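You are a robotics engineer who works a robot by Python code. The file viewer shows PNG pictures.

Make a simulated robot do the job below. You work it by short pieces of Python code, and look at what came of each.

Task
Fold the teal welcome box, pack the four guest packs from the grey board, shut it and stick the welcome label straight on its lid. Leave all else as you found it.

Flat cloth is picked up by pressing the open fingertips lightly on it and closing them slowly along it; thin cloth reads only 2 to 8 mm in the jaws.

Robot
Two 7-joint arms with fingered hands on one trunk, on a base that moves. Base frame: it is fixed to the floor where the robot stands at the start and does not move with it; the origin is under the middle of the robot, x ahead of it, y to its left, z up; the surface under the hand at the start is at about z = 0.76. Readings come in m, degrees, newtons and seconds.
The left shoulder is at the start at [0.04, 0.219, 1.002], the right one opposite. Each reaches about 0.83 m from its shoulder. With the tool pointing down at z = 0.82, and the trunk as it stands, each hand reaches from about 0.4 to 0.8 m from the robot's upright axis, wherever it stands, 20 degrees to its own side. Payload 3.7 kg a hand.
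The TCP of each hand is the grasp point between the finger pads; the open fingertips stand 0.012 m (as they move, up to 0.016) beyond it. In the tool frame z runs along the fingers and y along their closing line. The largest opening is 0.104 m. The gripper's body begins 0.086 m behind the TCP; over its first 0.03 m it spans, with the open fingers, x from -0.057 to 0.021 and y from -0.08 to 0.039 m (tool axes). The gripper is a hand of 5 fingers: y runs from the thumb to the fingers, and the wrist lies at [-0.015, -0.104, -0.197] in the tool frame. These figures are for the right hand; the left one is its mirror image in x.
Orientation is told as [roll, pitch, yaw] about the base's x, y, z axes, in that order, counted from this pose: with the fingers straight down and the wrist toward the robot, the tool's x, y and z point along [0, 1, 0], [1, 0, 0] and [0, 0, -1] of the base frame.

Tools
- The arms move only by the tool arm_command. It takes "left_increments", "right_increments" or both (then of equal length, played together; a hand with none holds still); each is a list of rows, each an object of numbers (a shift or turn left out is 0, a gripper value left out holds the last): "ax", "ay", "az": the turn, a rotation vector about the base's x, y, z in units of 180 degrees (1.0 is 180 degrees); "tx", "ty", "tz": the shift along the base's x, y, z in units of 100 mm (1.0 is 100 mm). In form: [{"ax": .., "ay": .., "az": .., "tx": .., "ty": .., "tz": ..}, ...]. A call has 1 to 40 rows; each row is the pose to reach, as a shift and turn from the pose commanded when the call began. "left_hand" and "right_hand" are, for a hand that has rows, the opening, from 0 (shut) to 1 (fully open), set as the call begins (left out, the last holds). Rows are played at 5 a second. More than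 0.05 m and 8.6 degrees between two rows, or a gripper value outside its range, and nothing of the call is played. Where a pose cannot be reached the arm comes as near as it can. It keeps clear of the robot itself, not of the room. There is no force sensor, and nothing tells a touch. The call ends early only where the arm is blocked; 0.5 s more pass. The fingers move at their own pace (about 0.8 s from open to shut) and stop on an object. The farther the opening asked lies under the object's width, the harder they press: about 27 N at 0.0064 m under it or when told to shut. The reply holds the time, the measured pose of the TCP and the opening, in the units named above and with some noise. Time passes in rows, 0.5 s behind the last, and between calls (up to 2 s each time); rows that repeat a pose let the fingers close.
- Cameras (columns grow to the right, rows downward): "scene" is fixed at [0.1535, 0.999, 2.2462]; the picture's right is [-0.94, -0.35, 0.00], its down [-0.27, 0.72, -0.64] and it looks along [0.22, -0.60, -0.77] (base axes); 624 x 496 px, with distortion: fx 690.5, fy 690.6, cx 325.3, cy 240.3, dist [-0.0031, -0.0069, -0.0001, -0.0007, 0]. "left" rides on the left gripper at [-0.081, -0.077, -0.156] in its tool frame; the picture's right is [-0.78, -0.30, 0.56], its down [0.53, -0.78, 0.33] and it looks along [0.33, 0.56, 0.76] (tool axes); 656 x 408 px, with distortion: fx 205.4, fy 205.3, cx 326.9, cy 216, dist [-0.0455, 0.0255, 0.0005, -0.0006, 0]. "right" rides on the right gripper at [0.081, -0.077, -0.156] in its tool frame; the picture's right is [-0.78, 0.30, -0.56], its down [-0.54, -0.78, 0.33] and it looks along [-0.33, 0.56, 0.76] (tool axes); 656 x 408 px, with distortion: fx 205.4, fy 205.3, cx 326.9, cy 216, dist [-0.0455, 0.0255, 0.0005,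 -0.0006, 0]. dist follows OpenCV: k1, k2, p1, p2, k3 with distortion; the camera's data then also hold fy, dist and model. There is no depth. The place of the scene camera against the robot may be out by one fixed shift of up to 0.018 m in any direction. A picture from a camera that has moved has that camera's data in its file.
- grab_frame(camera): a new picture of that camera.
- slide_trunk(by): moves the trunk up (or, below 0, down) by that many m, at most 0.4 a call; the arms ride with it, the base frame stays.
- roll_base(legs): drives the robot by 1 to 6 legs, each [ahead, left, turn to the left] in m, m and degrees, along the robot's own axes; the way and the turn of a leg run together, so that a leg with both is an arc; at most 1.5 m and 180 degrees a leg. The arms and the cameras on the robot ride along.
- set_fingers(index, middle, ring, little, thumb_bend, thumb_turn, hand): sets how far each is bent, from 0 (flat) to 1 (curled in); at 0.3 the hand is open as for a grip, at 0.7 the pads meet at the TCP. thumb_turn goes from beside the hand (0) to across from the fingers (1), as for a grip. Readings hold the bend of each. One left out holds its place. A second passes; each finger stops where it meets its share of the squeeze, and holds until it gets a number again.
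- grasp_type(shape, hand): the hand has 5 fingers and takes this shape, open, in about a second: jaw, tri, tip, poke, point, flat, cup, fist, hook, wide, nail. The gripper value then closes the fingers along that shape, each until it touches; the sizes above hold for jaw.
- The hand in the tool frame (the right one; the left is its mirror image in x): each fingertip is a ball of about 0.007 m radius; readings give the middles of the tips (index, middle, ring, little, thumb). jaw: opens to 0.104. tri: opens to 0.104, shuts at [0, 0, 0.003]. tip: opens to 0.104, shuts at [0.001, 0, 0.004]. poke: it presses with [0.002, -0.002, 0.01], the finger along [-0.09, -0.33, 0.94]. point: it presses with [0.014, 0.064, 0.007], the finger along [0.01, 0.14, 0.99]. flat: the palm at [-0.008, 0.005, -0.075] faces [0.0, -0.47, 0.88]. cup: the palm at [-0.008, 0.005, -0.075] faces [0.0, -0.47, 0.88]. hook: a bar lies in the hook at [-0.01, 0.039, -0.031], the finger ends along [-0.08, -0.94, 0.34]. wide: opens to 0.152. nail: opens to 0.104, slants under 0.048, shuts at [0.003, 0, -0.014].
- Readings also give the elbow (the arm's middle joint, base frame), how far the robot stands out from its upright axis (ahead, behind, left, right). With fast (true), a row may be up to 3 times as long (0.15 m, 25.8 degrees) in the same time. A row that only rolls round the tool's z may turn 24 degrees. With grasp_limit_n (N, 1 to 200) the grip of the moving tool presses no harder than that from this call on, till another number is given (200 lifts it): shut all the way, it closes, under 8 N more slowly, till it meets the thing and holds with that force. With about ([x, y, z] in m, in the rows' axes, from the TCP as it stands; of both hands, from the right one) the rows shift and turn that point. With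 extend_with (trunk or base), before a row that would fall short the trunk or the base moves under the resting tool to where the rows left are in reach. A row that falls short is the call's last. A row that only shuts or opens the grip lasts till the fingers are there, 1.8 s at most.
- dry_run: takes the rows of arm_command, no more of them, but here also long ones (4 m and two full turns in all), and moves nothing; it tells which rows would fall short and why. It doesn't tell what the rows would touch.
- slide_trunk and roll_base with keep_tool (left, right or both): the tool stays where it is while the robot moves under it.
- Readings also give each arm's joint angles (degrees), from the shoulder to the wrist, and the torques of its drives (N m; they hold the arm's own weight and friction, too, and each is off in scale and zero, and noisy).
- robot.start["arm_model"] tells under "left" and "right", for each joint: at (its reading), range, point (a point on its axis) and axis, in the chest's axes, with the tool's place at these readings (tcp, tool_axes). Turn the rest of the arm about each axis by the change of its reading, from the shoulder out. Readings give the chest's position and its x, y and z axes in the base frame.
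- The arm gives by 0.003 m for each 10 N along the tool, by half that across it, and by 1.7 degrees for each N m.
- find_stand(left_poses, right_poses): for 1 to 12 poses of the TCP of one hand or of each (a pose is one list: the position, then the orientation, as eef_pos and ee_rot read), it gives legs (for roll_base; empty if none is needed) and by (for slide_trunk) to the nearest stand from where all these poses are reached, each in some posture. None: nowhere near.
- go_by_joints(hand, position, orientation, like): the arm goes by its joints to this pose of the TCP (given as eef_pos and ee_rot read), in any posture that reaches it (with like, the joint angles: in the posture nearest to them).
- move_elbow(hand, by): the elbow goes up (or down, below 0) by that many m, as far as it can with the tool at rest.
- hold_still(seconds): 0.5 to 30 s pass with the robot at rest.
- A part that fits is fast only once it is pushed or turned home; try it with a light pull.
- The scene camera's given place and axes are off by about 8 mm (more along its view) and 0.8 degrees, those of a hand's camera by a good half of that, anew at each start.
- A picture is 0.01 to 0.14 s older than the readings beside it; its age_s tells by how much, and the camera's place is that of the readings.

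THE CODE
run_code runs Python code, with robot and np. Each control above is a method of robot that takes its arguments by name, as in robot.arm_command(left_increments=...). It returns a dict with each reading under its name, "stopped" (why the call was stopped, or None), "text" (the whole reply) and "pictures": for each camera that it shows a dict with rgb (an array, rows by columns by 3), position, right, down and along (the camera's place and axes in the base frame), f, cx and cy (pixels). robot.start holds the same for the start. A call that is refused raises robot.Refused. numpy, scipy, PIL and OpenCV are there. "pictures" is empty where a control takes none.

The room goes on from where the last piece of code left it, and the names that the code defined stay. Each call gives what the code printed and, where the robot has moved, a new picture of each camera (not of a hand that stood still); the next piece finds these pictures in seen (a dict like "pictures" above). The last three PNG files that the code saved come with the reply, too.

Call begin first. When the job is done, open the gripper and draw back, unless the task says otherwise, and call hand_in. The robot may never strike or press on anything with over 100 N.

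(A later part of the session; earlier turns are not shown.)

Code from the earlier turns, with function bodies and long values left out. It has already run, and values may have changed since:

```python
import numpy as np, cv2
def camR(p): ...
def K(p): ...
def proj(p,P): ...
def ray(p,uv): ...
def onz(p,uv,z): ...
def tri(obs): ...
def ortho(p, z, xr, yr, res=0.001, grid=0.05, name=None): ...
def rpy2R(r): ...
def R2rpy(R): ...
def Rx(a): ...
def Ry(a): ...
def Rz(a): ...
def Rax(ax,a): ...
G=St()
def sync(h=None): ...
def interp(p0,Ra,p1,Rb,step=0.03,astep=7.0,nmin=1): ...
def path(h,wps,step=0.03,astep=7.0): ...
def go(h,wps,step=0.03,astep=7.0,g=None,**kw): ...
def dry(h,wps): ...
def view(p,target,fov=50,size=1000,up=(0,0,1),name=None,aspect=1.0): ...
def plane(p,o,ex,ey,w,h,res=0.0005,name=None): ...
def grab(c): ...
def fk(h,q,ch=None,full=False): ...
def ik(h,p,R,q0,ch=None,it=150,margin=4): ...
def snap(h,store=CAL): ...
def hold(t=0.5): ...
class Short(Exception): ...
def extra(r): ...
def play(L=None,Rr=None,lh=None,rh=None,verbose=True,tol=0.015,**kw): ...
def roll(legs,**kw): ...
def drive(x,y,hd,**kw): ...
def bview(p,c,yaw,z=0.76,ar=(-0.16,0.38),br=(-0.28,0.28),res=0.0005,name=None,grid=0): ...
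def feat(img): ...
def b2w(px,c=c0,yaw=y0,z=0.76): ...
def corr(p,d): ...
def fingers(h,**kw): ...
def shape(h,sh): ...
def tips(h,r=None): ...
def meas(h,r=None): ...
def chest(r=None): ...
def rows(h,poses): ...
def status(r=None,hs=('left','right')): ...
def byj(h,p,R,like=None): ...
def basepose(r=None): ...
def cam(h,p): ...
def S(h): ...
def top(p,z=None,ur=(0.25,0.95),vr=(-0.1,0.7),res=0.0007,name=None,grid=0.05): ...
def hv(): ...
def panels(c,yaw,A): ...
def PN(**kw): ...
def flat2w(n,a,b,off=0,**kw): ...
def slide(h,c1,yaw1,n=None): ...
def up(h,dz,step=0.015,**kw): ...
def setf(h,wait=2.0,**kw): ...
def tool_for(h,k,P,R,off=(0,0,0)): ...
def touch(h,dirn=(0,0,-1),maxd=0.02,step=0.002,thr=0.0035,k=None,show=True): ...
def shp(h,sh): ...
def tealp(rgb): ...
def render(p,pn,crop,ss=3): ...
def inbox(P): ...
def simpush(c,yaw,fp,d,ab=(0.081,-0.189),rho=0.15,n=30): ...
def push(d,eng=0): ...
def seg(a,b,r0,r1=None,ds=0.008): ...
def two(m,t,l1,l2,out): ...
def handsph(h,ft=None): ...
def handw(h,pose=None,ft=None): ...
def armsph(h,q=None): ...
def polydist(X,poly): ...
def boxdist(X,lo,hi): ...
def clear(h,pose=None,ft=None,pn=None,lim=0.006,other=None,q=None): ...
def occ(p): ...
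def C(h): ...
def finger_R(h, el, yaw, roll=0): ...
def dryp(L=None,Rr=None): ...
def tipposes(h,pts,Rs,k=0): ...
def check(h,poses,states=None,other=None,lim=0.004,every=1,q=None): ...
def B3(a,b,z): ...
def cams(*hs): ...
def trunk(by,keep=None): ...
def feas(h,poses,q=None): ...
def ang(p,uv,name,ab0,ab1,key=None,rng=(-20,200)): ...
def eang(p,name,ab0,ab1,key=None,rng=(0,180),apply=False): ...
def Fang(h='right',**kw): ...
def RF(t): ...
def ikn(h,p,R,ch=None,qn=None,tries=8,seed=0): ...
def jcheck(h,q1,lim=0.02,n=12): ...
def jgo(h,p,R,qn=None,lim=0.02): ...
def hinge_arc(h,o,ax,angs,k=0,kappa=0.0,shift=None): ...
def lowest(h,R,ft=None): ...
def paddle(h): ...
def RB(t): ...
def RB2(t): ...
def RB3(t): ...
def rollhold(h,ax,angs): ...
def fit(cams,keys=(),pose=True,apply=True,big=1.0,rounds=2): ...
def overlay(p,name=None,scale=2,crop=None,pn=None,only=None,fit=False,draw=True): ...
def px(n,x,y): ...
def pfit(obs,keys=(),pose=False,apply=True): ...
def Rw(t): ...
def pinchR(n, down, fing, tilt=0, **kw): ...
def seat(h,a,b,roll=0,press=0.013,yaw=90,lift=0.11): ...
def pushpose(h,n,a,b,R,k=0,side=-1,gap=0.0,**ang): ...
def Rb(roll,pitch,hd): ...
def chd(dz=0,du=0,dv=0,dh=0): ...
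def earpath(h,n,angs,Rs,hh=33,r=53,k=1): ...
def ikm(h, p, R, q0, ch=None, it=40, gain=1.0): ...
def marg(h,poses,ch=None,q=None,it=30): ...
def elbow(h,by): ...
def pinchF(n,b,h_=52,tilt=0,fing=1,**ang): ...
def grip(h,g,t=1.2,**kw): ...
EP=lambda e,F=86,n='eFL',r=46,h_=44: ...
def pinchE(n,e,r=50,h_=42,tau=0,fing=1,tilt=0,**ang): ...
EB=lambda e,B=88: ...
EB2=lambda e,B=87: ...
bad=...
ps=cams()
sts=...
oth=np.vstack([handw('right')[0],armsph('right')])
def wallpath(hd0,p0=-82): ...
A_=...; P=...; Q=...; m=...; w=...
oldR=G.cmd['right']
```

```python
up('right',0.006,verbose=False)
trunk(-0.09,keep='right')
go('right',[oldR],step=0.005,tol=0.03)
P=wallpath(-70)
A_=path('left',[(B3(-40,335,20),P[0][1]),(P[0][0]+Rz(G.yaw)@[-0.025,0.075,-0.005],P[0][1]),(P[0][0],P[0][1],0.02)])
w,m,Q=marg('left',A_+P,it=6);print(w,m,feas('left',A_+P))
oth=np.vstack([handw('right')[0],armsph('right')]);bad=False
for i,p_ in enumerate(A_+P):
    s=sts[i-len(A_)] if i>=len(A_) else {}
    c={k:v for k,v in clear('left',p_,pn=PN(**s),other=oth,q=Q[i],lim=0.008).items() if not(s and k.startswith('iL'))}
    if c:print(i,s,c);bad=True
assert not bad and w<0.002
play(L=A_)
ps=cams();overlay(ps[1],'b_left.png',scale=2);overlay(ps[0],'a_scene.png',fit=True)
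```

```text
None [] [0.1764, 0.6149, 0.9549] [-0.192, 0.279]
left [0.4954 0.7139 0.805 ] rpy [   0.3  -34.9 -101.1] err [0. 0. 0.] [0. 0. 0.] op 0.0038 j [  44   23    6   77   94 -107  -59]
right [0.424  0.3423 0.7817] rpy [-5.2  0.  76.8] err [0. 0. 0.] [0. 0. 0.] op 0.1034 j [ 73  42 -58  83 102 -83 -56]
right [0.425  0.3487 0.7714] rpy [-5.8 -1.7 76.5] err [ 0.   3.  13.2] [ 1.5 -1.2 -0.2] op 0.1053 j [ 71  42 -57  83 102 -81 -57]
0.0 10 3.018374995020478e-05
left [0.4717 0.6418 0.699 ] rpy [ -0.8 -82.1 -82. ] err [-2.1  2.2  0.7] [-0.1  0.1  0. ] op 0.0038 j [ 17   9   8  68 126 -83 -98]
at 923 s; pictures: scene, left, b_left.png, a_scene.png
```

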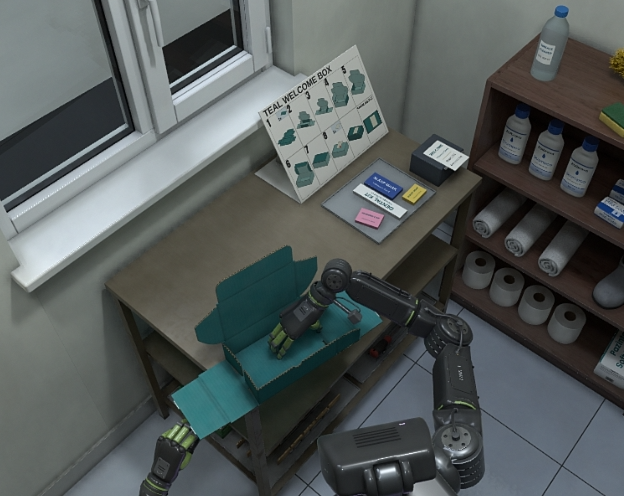

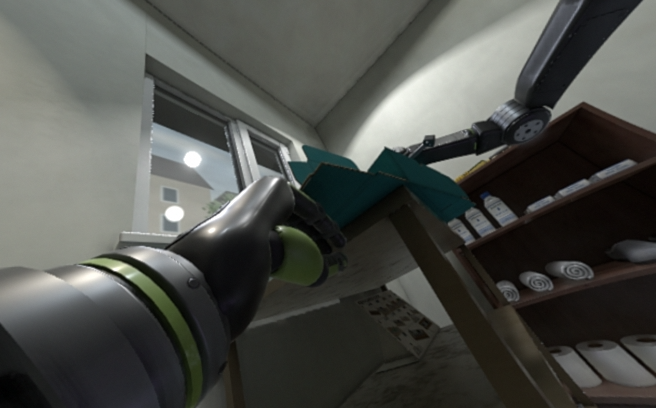

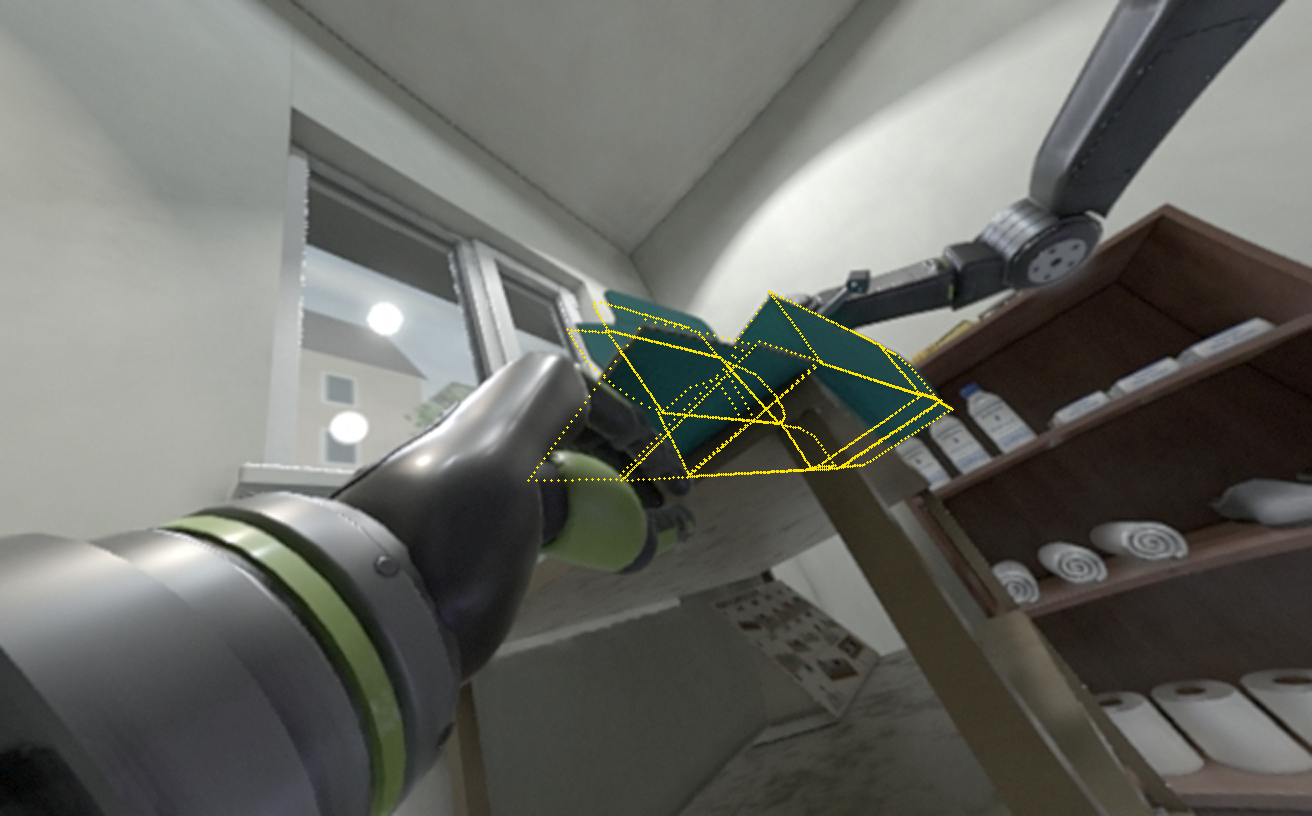

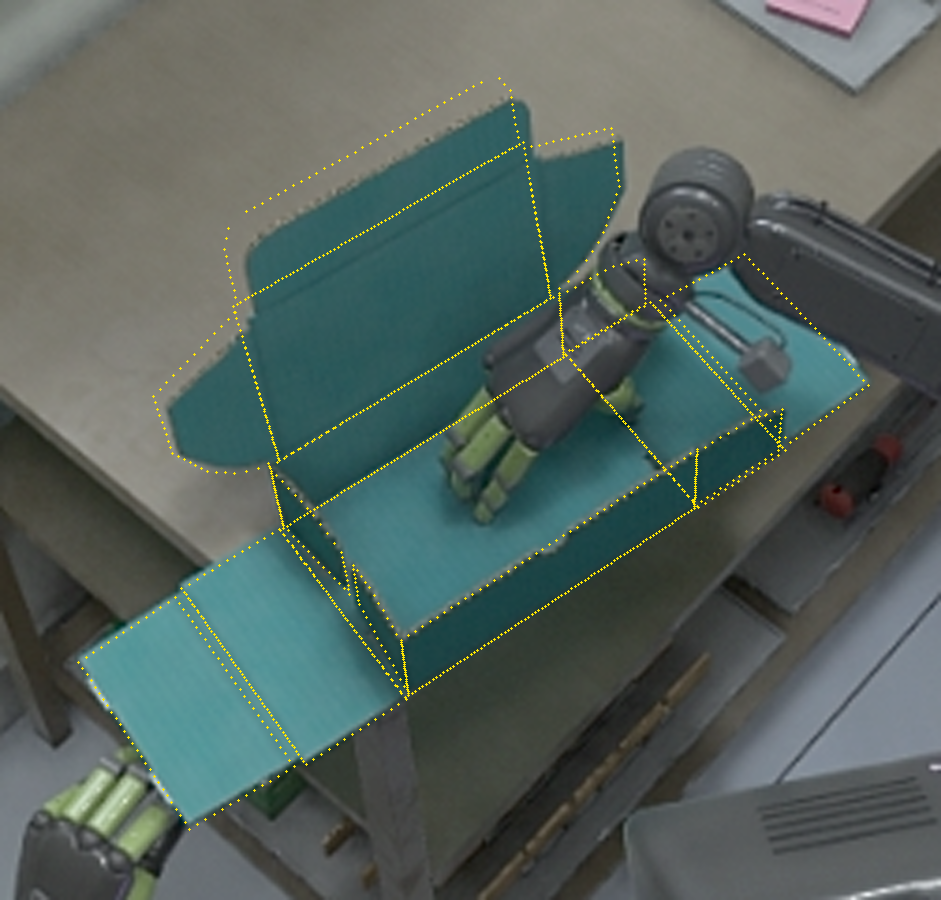

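```python
overlay(ps[2],'c_right.png',scale=3,crop=(220,0,656,280))
pfit([('a',170,412,'wL',263,169),('a',622,142,'wR',263,-169),('a',251,318,'lid',291.5,105),('a',534,157,'lid',291.5,-105),('b',607,292,'T',354,95)],keys=('lid','wL','T'),apply=False)
```

```text
pfit [0.4324 0.4024] -12.8 {'lid': -1.7, 'wL': 8.2, 'T': -3.4} res mm [-1.3  1.4  0.2 -2.1 -3.   2.4  1.9 -0.8 -9.7 -1.2]
at 923 s; pictures: c_right.png
```

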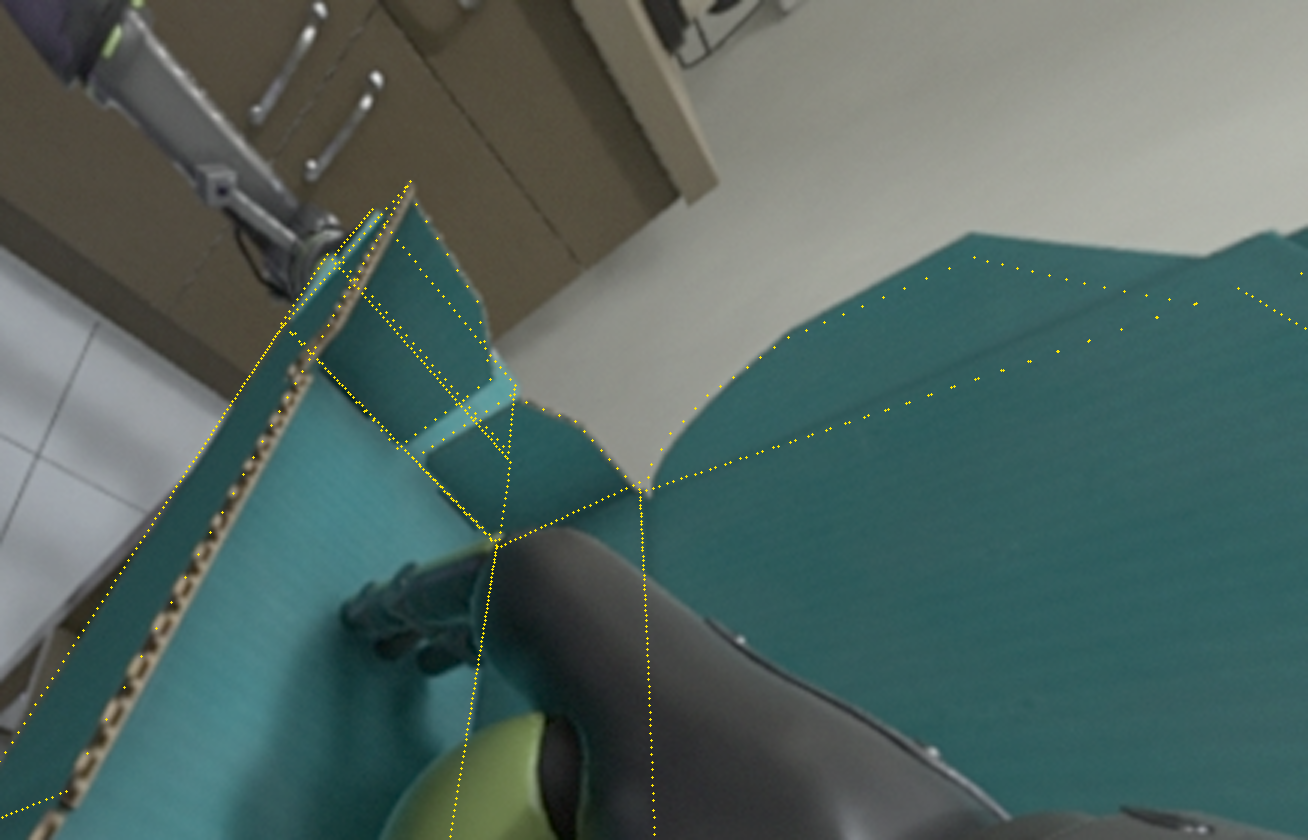

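```python
G.A['lid']=-2;G.A['wL']=6;G.A['T']=0
go('left',P[1:6],step=0.012)
ps=cams();pn=PN(**sts[5])
overlay(ps[0],'a_scene.png',fit=True,pn=pn);overlay(ps[1],'b_left.png',pn=pn,scale=2);overlay(ps[2],'c_right.png',pn=pn,scale=3,crop=(220,0,656,280))
```

```text
left [0.4702 0.6278 0.8361] rpy [ -0.2 -75.2 -97.7] err [-1.1  2.1  1.6] [-0.2  0.1 -0.1] op 0.0038 j [ 30  18  -1  80 127 -79 -73]
at 927 s; pictures: scene, left, a_scene.png, b_left.png, c_right.png
```

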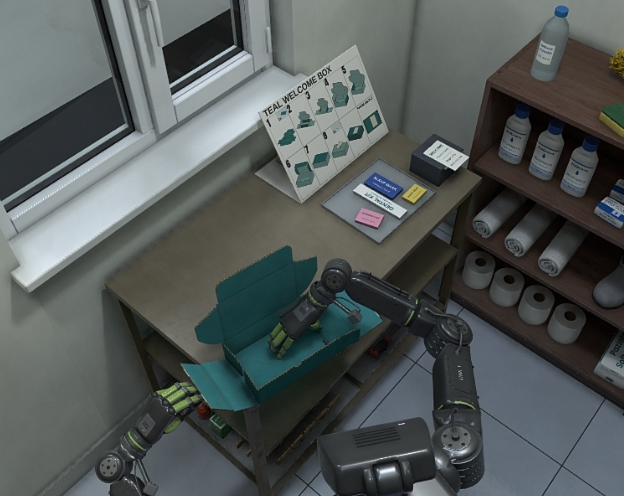

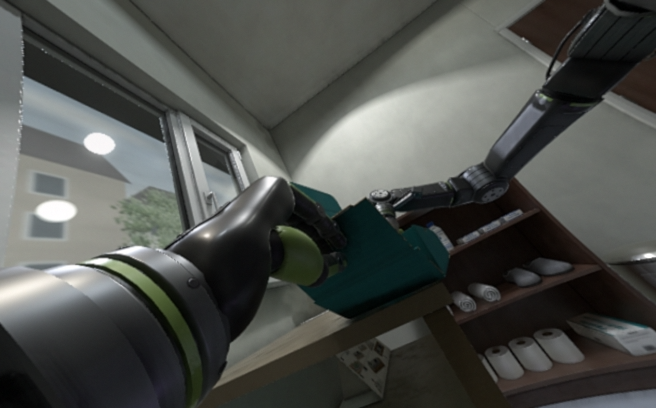

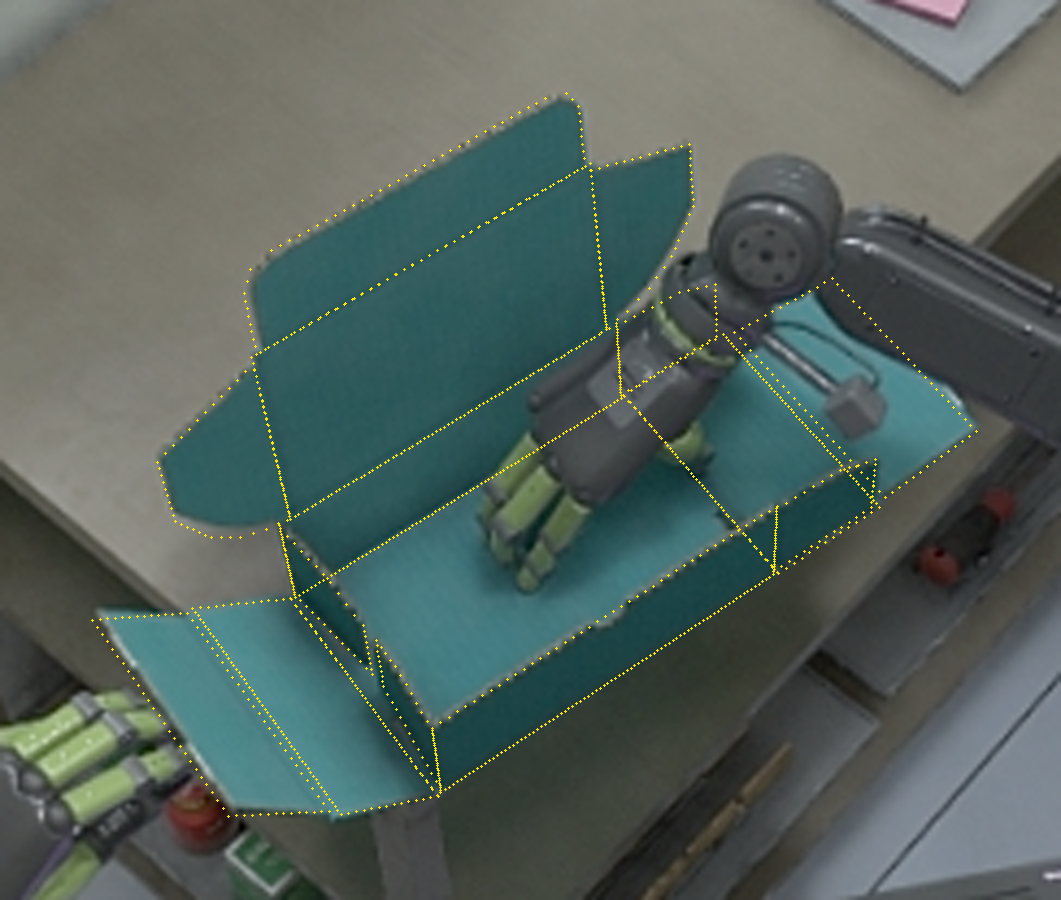

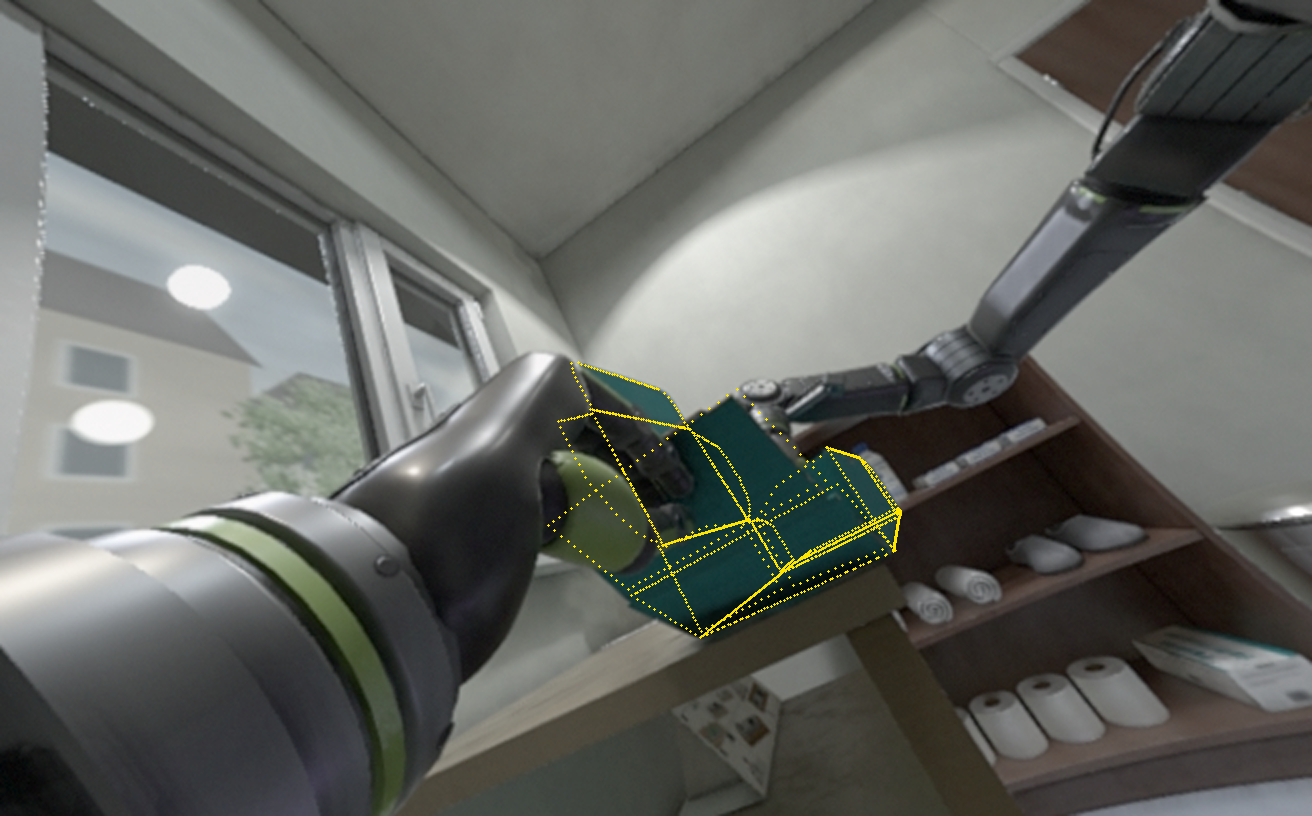

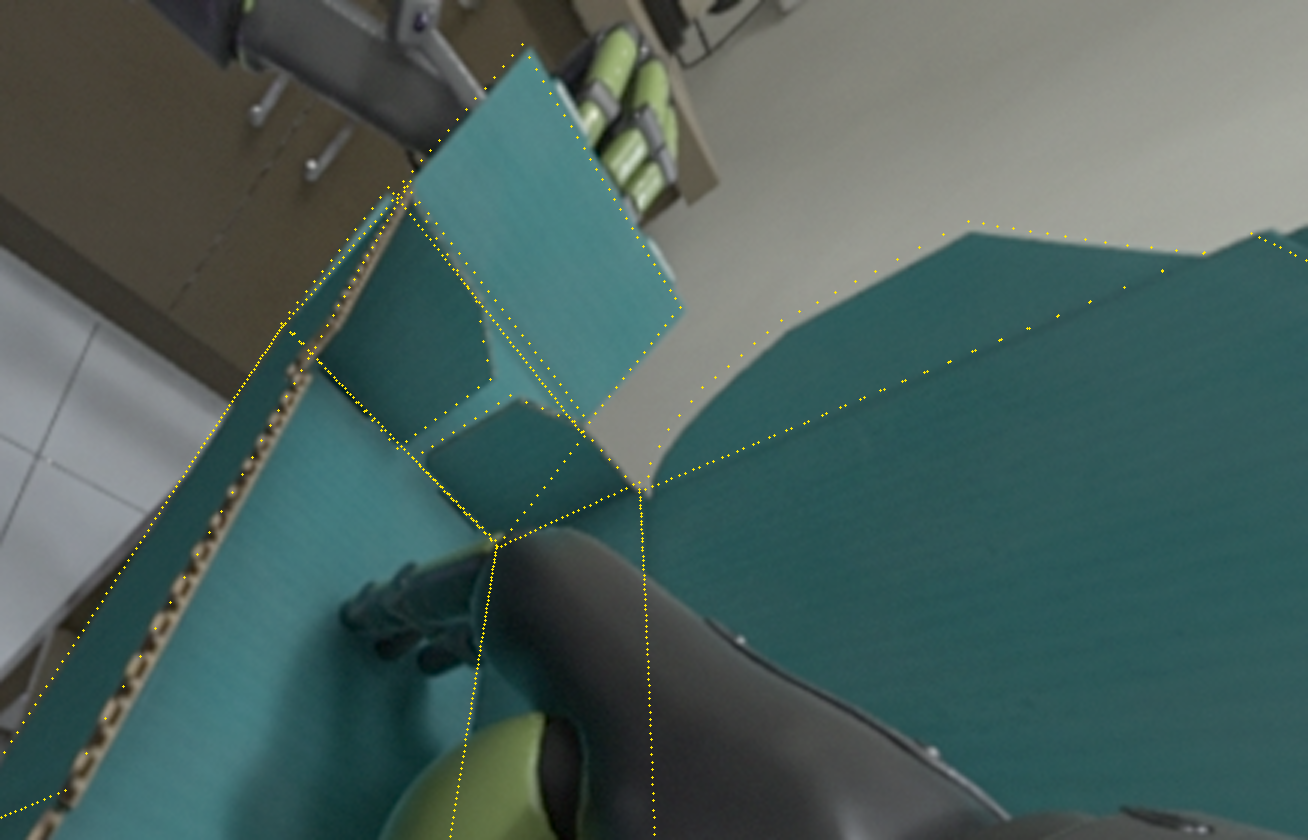

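```python
G.A['wL']=3
go('left',P[6:9],step=0.012)
pr=C('right');overlay(pr,'a_70.png',pn=PN(**sts[8]),scale=3,crop=(220,0,656,280))
go('left',P[9:11],step=0.012)
ps=cams();pn=PN(**sts[10])
overlay(ps[1],'b_left.png',pn=pn,scale=2);overlay(ps[2],'c_right.png',pn=pn,scale=3,crop=(220,0,656,280))
```

```text
left [0.4597 0.5722 0.8801] rpy [  -0.6  -65.  -102.4] err [0.6 2.  0. ] [ 0.1  0.2 -0.1] op 0.0035 j [ 40  18 -11  83 120 -75 -62]
left [0.4483 0.526  0.8909] rpy [  -0.3  -58.4 -102.9] err [-0.5  1.1  0.9] [-0.4  0.2 -0.3] op 0.0026 j [ 45  17 -18  86 112 -70 -55]
at 930 s; pictures: scene, left, a_70.png, b_left.png, c_right.png
```

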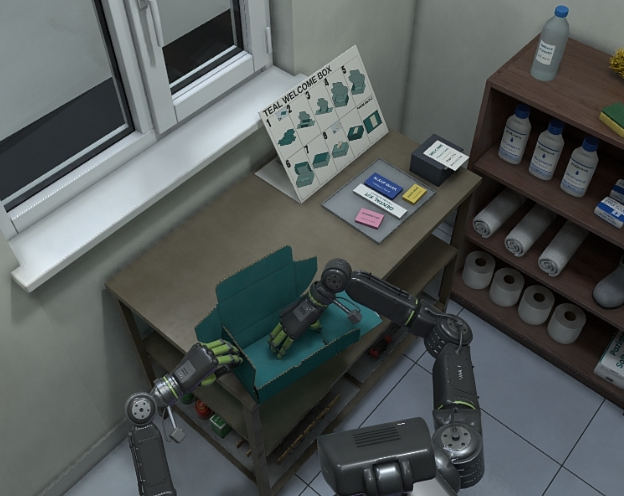

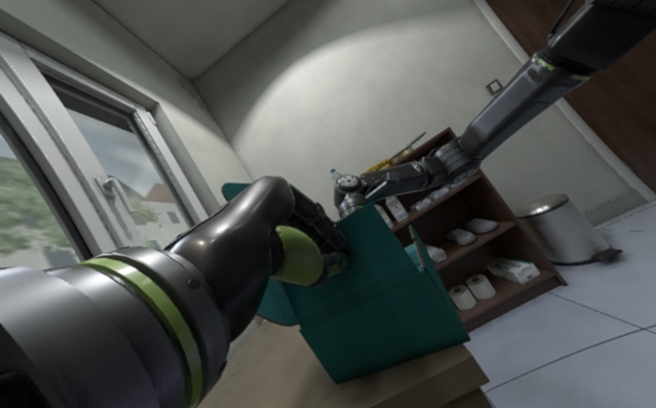

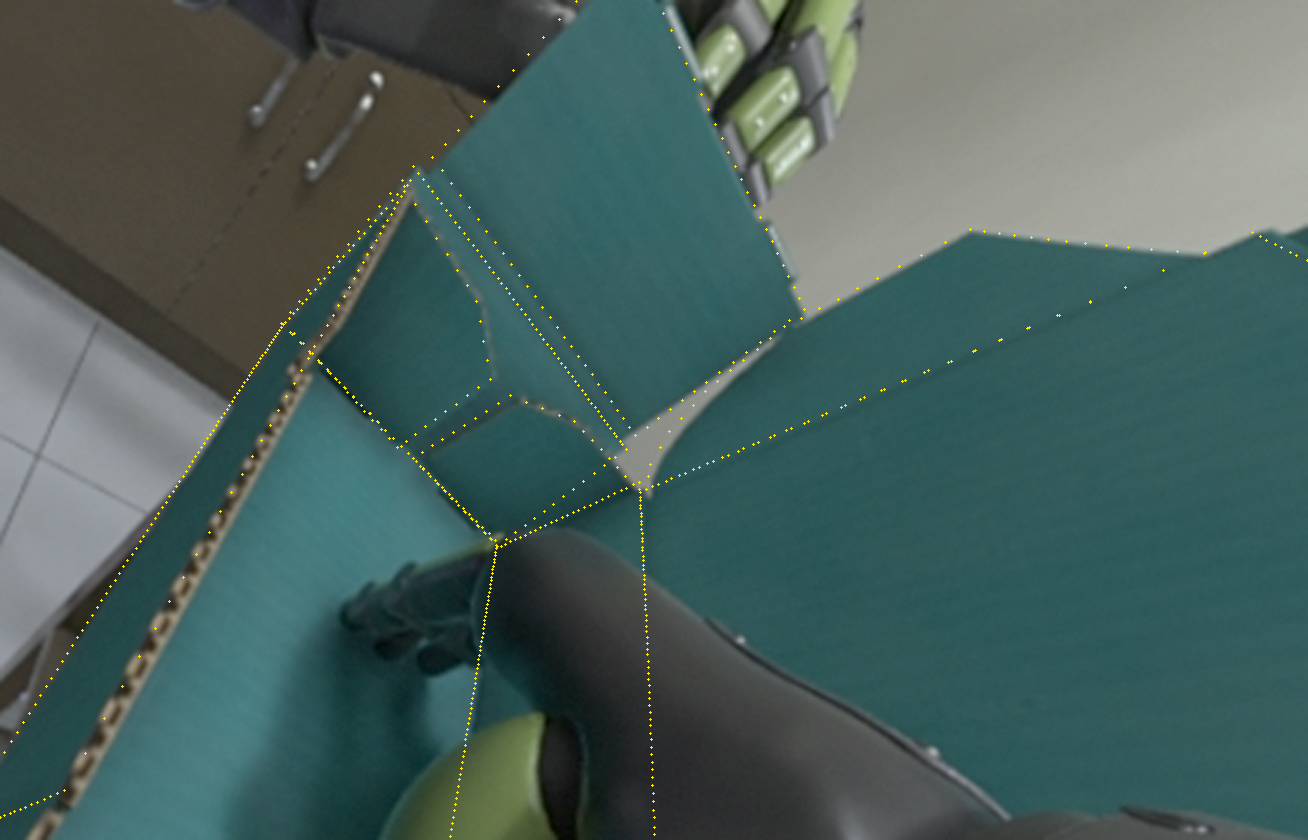

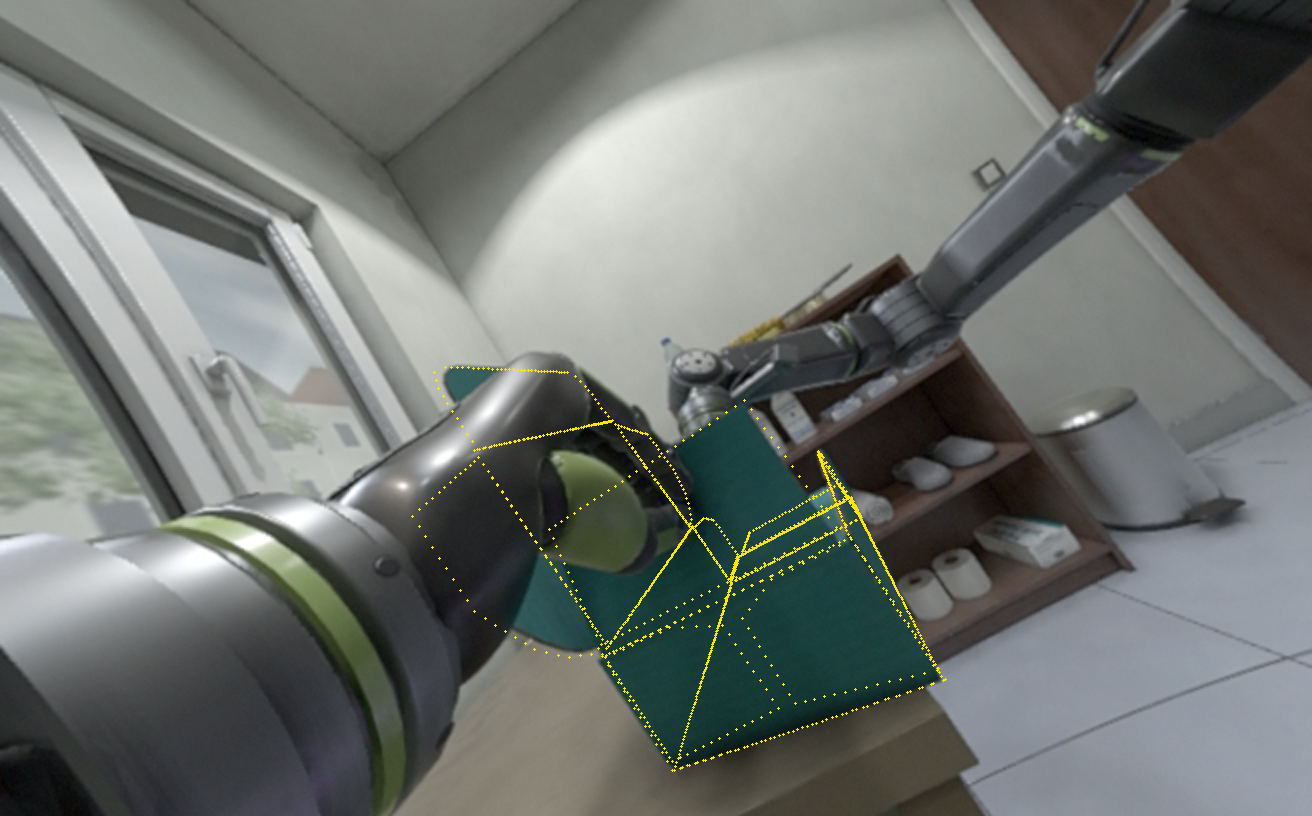

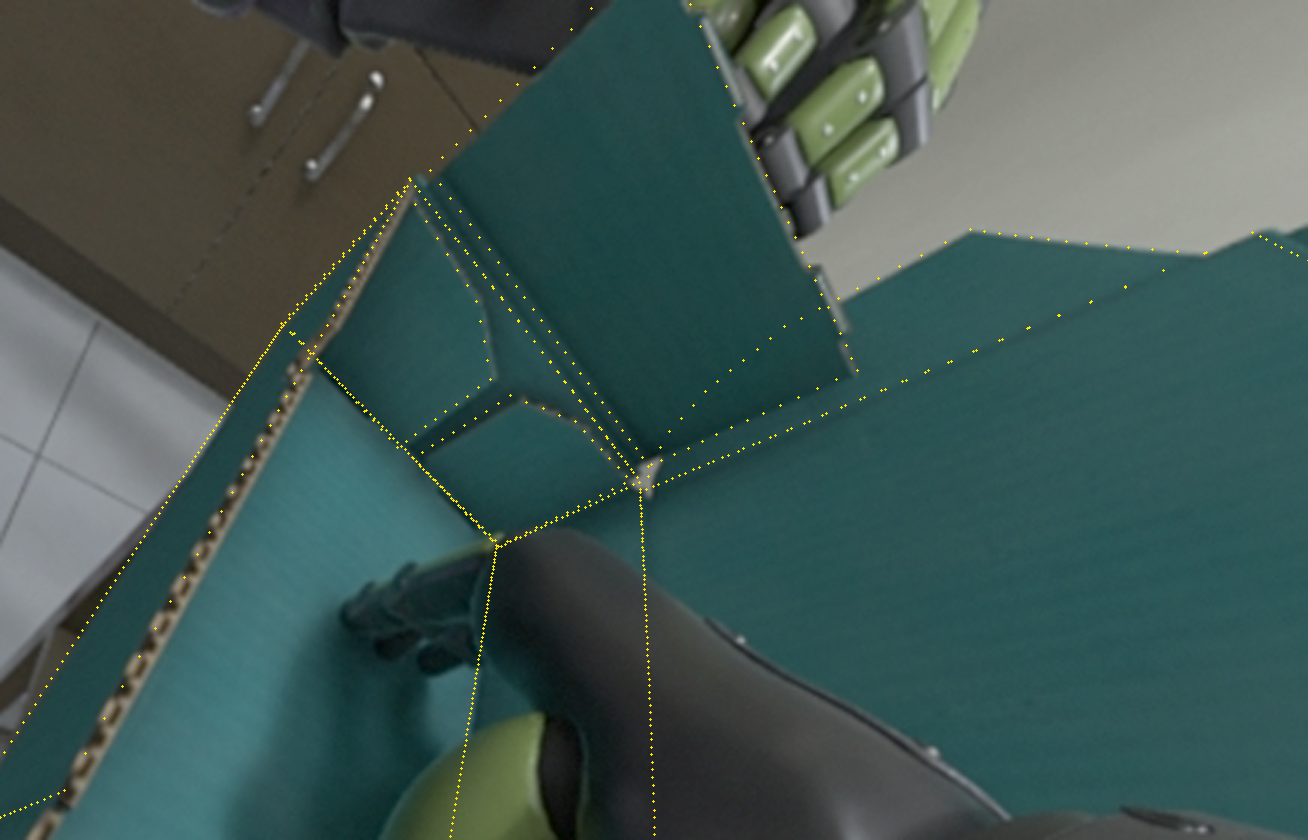

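```python
go('left',P[11:15],step=0.008)
ps=cams();pn=PN(**sts[14])
overlay(ps[0],'a_scene.png',fit=True,pn=pn);overlay(ps[1],'b_left.png',pn=pn,scale=2);overlay(ps[2],'c_right.png',pn=pn,scale=3,crop=(220,0,656,280));status()
```

```text
left [0.4364 0.4784 0.8693] rpy [  -0.2  -21.9 -102.6] err [-1.6  1.1 -1.4] [0.1 0.2 0.1] op 0.0018 j [ 67  15 -39  83  92 -79 -34]
left [0.4364 0.4784 0.8693] rpy [  -0.2  -21.9 -102.6] err [-1.6  1.1 -1.4] [0.1 0.2 0.1] op 0.0018 j [ 67  15 -39  83  92 -79 -34]
right [0.4252 0.3488 0.7714] rpy [-5.8 -1.7 76.8] err [ 0.2  3.1 13.2] [ 1.5 -1.2  0.1] op 0.1051 j [ 71  42 -57  83 102 -81 -57]
at 932 s; pictures: scene, left, a_scene.png, b_left.png, c_right.png
```

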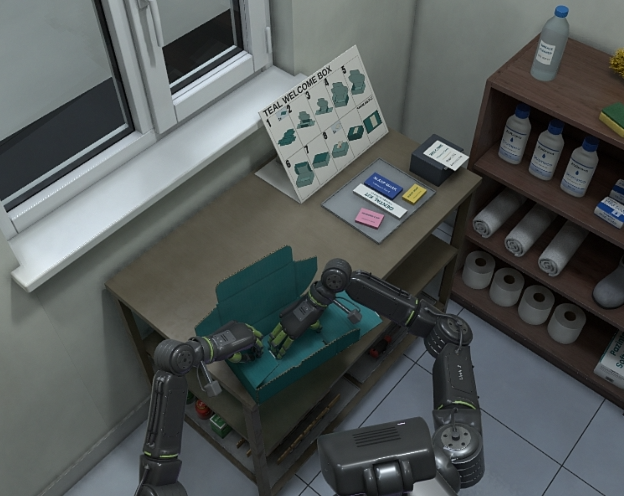

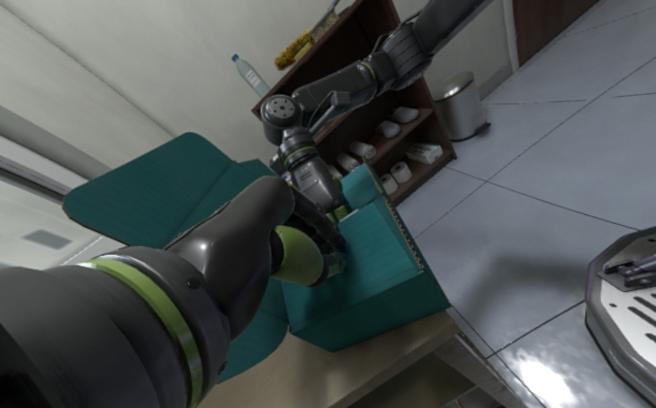

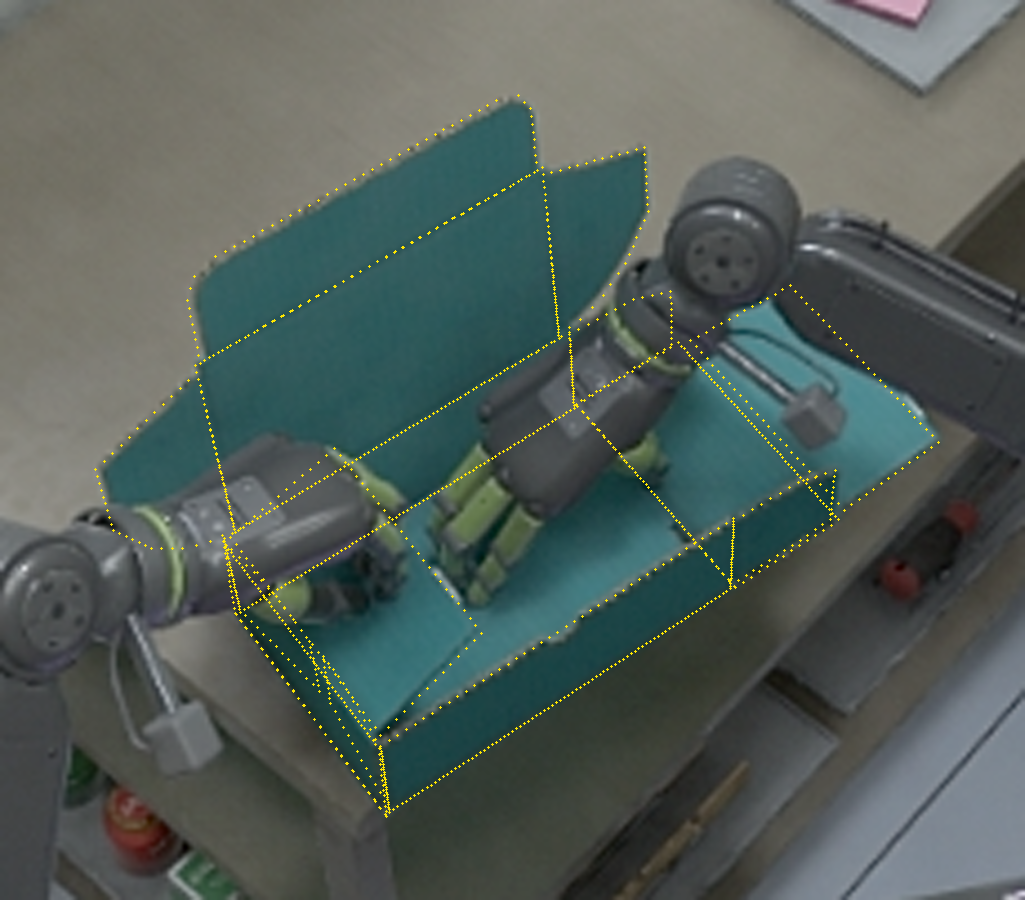

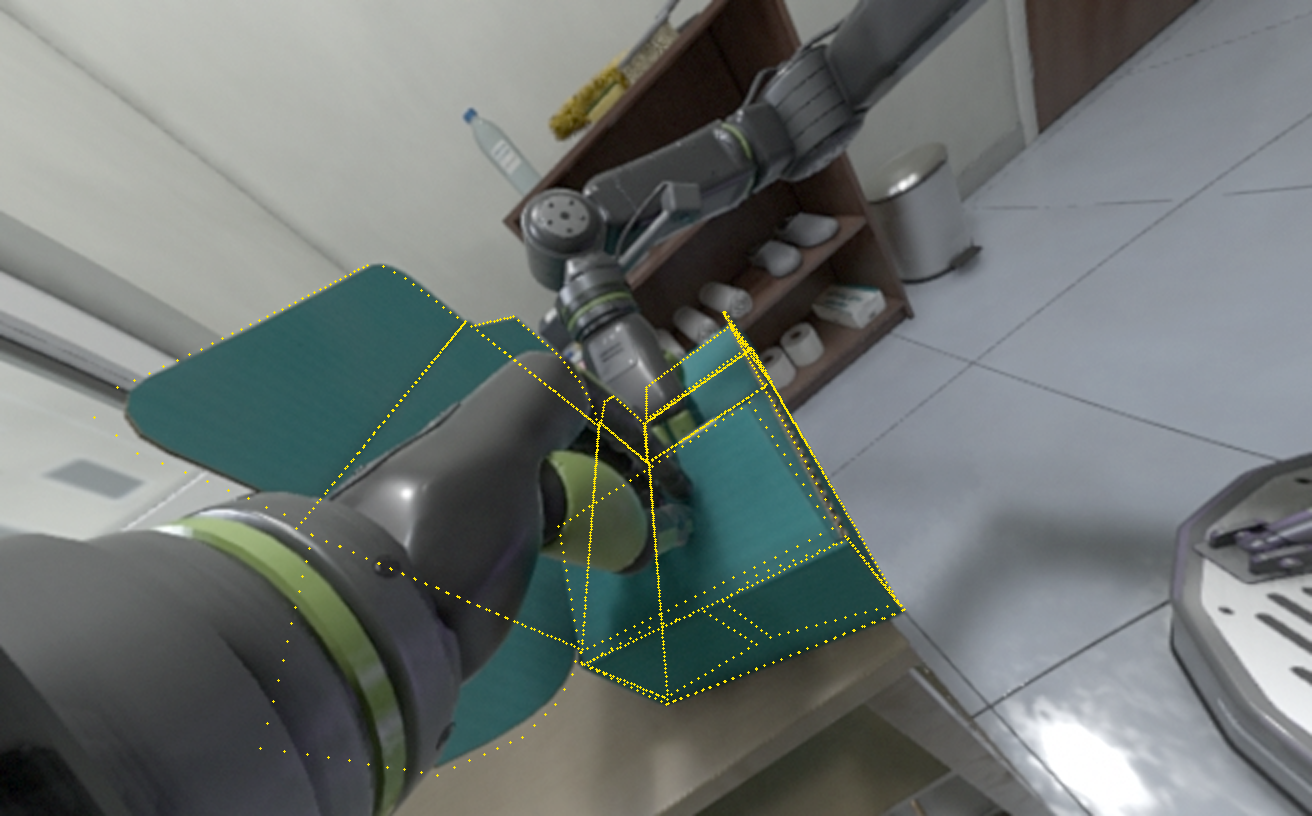

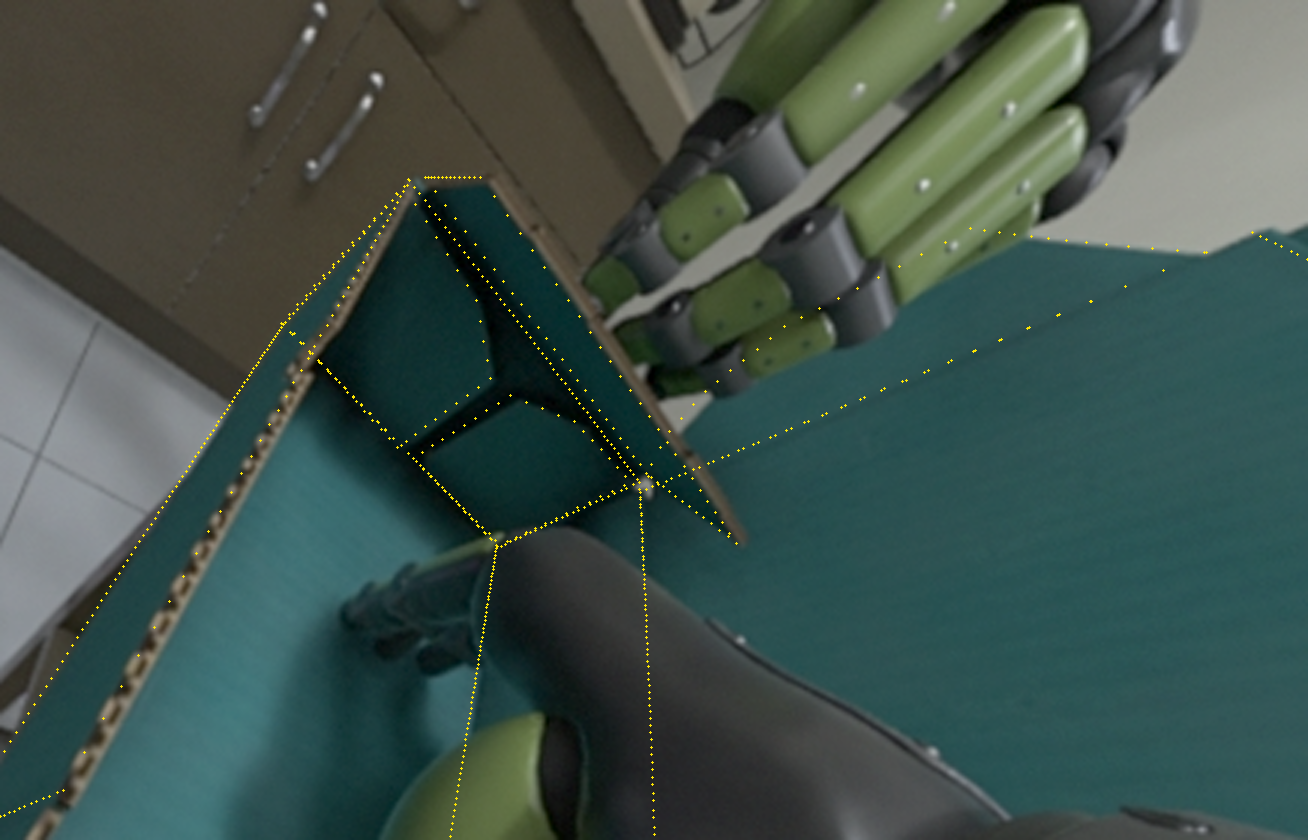

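```python
go('left',P[15:],step=0.008)
P2=[pushpose('left','iL',0,194+52,Rb(0,pit,-90),k=1,oL=90,iL=f) for f,pit in((118,6),(126,12))]
print([(x[1],x[2]) for x in P2],feas('left',[x[0] for x in P2]),clear('left',P2[1][0],pn=PN(oL=90,iL=126),other=oth))
pr=C('right');overlay(pr,'a_110.png',pn=PN(oL=90,iL=110),scale=3,crop=(220,0,656,280))
pl=C('left');overlay(pl,'b_left.png',pn=PN(oL=90,iL=110),scale=2)
```

```text
left [0.4337 0.4689 0.839 ] rpy [   0.1    0.  -102.6] err [-1.8  2.5  0.6] [-0.  -0.1  0.2] op 0.0029 j [ 76   9 -50  75  84 -89 -29]
[(np.str_('thumbtip'), array([-11., 230.])), (np.str_('thumbtip'), array([-11., 230.]))] 1.0123372343576008e-05 {'iL:indextip': 6, 'iL:thumb': 3, 'iL:thumbtip': 0, 'OTHER:ring': 20}
at 933 s; pictures: scene, left, a_110.png, b_left.png
```

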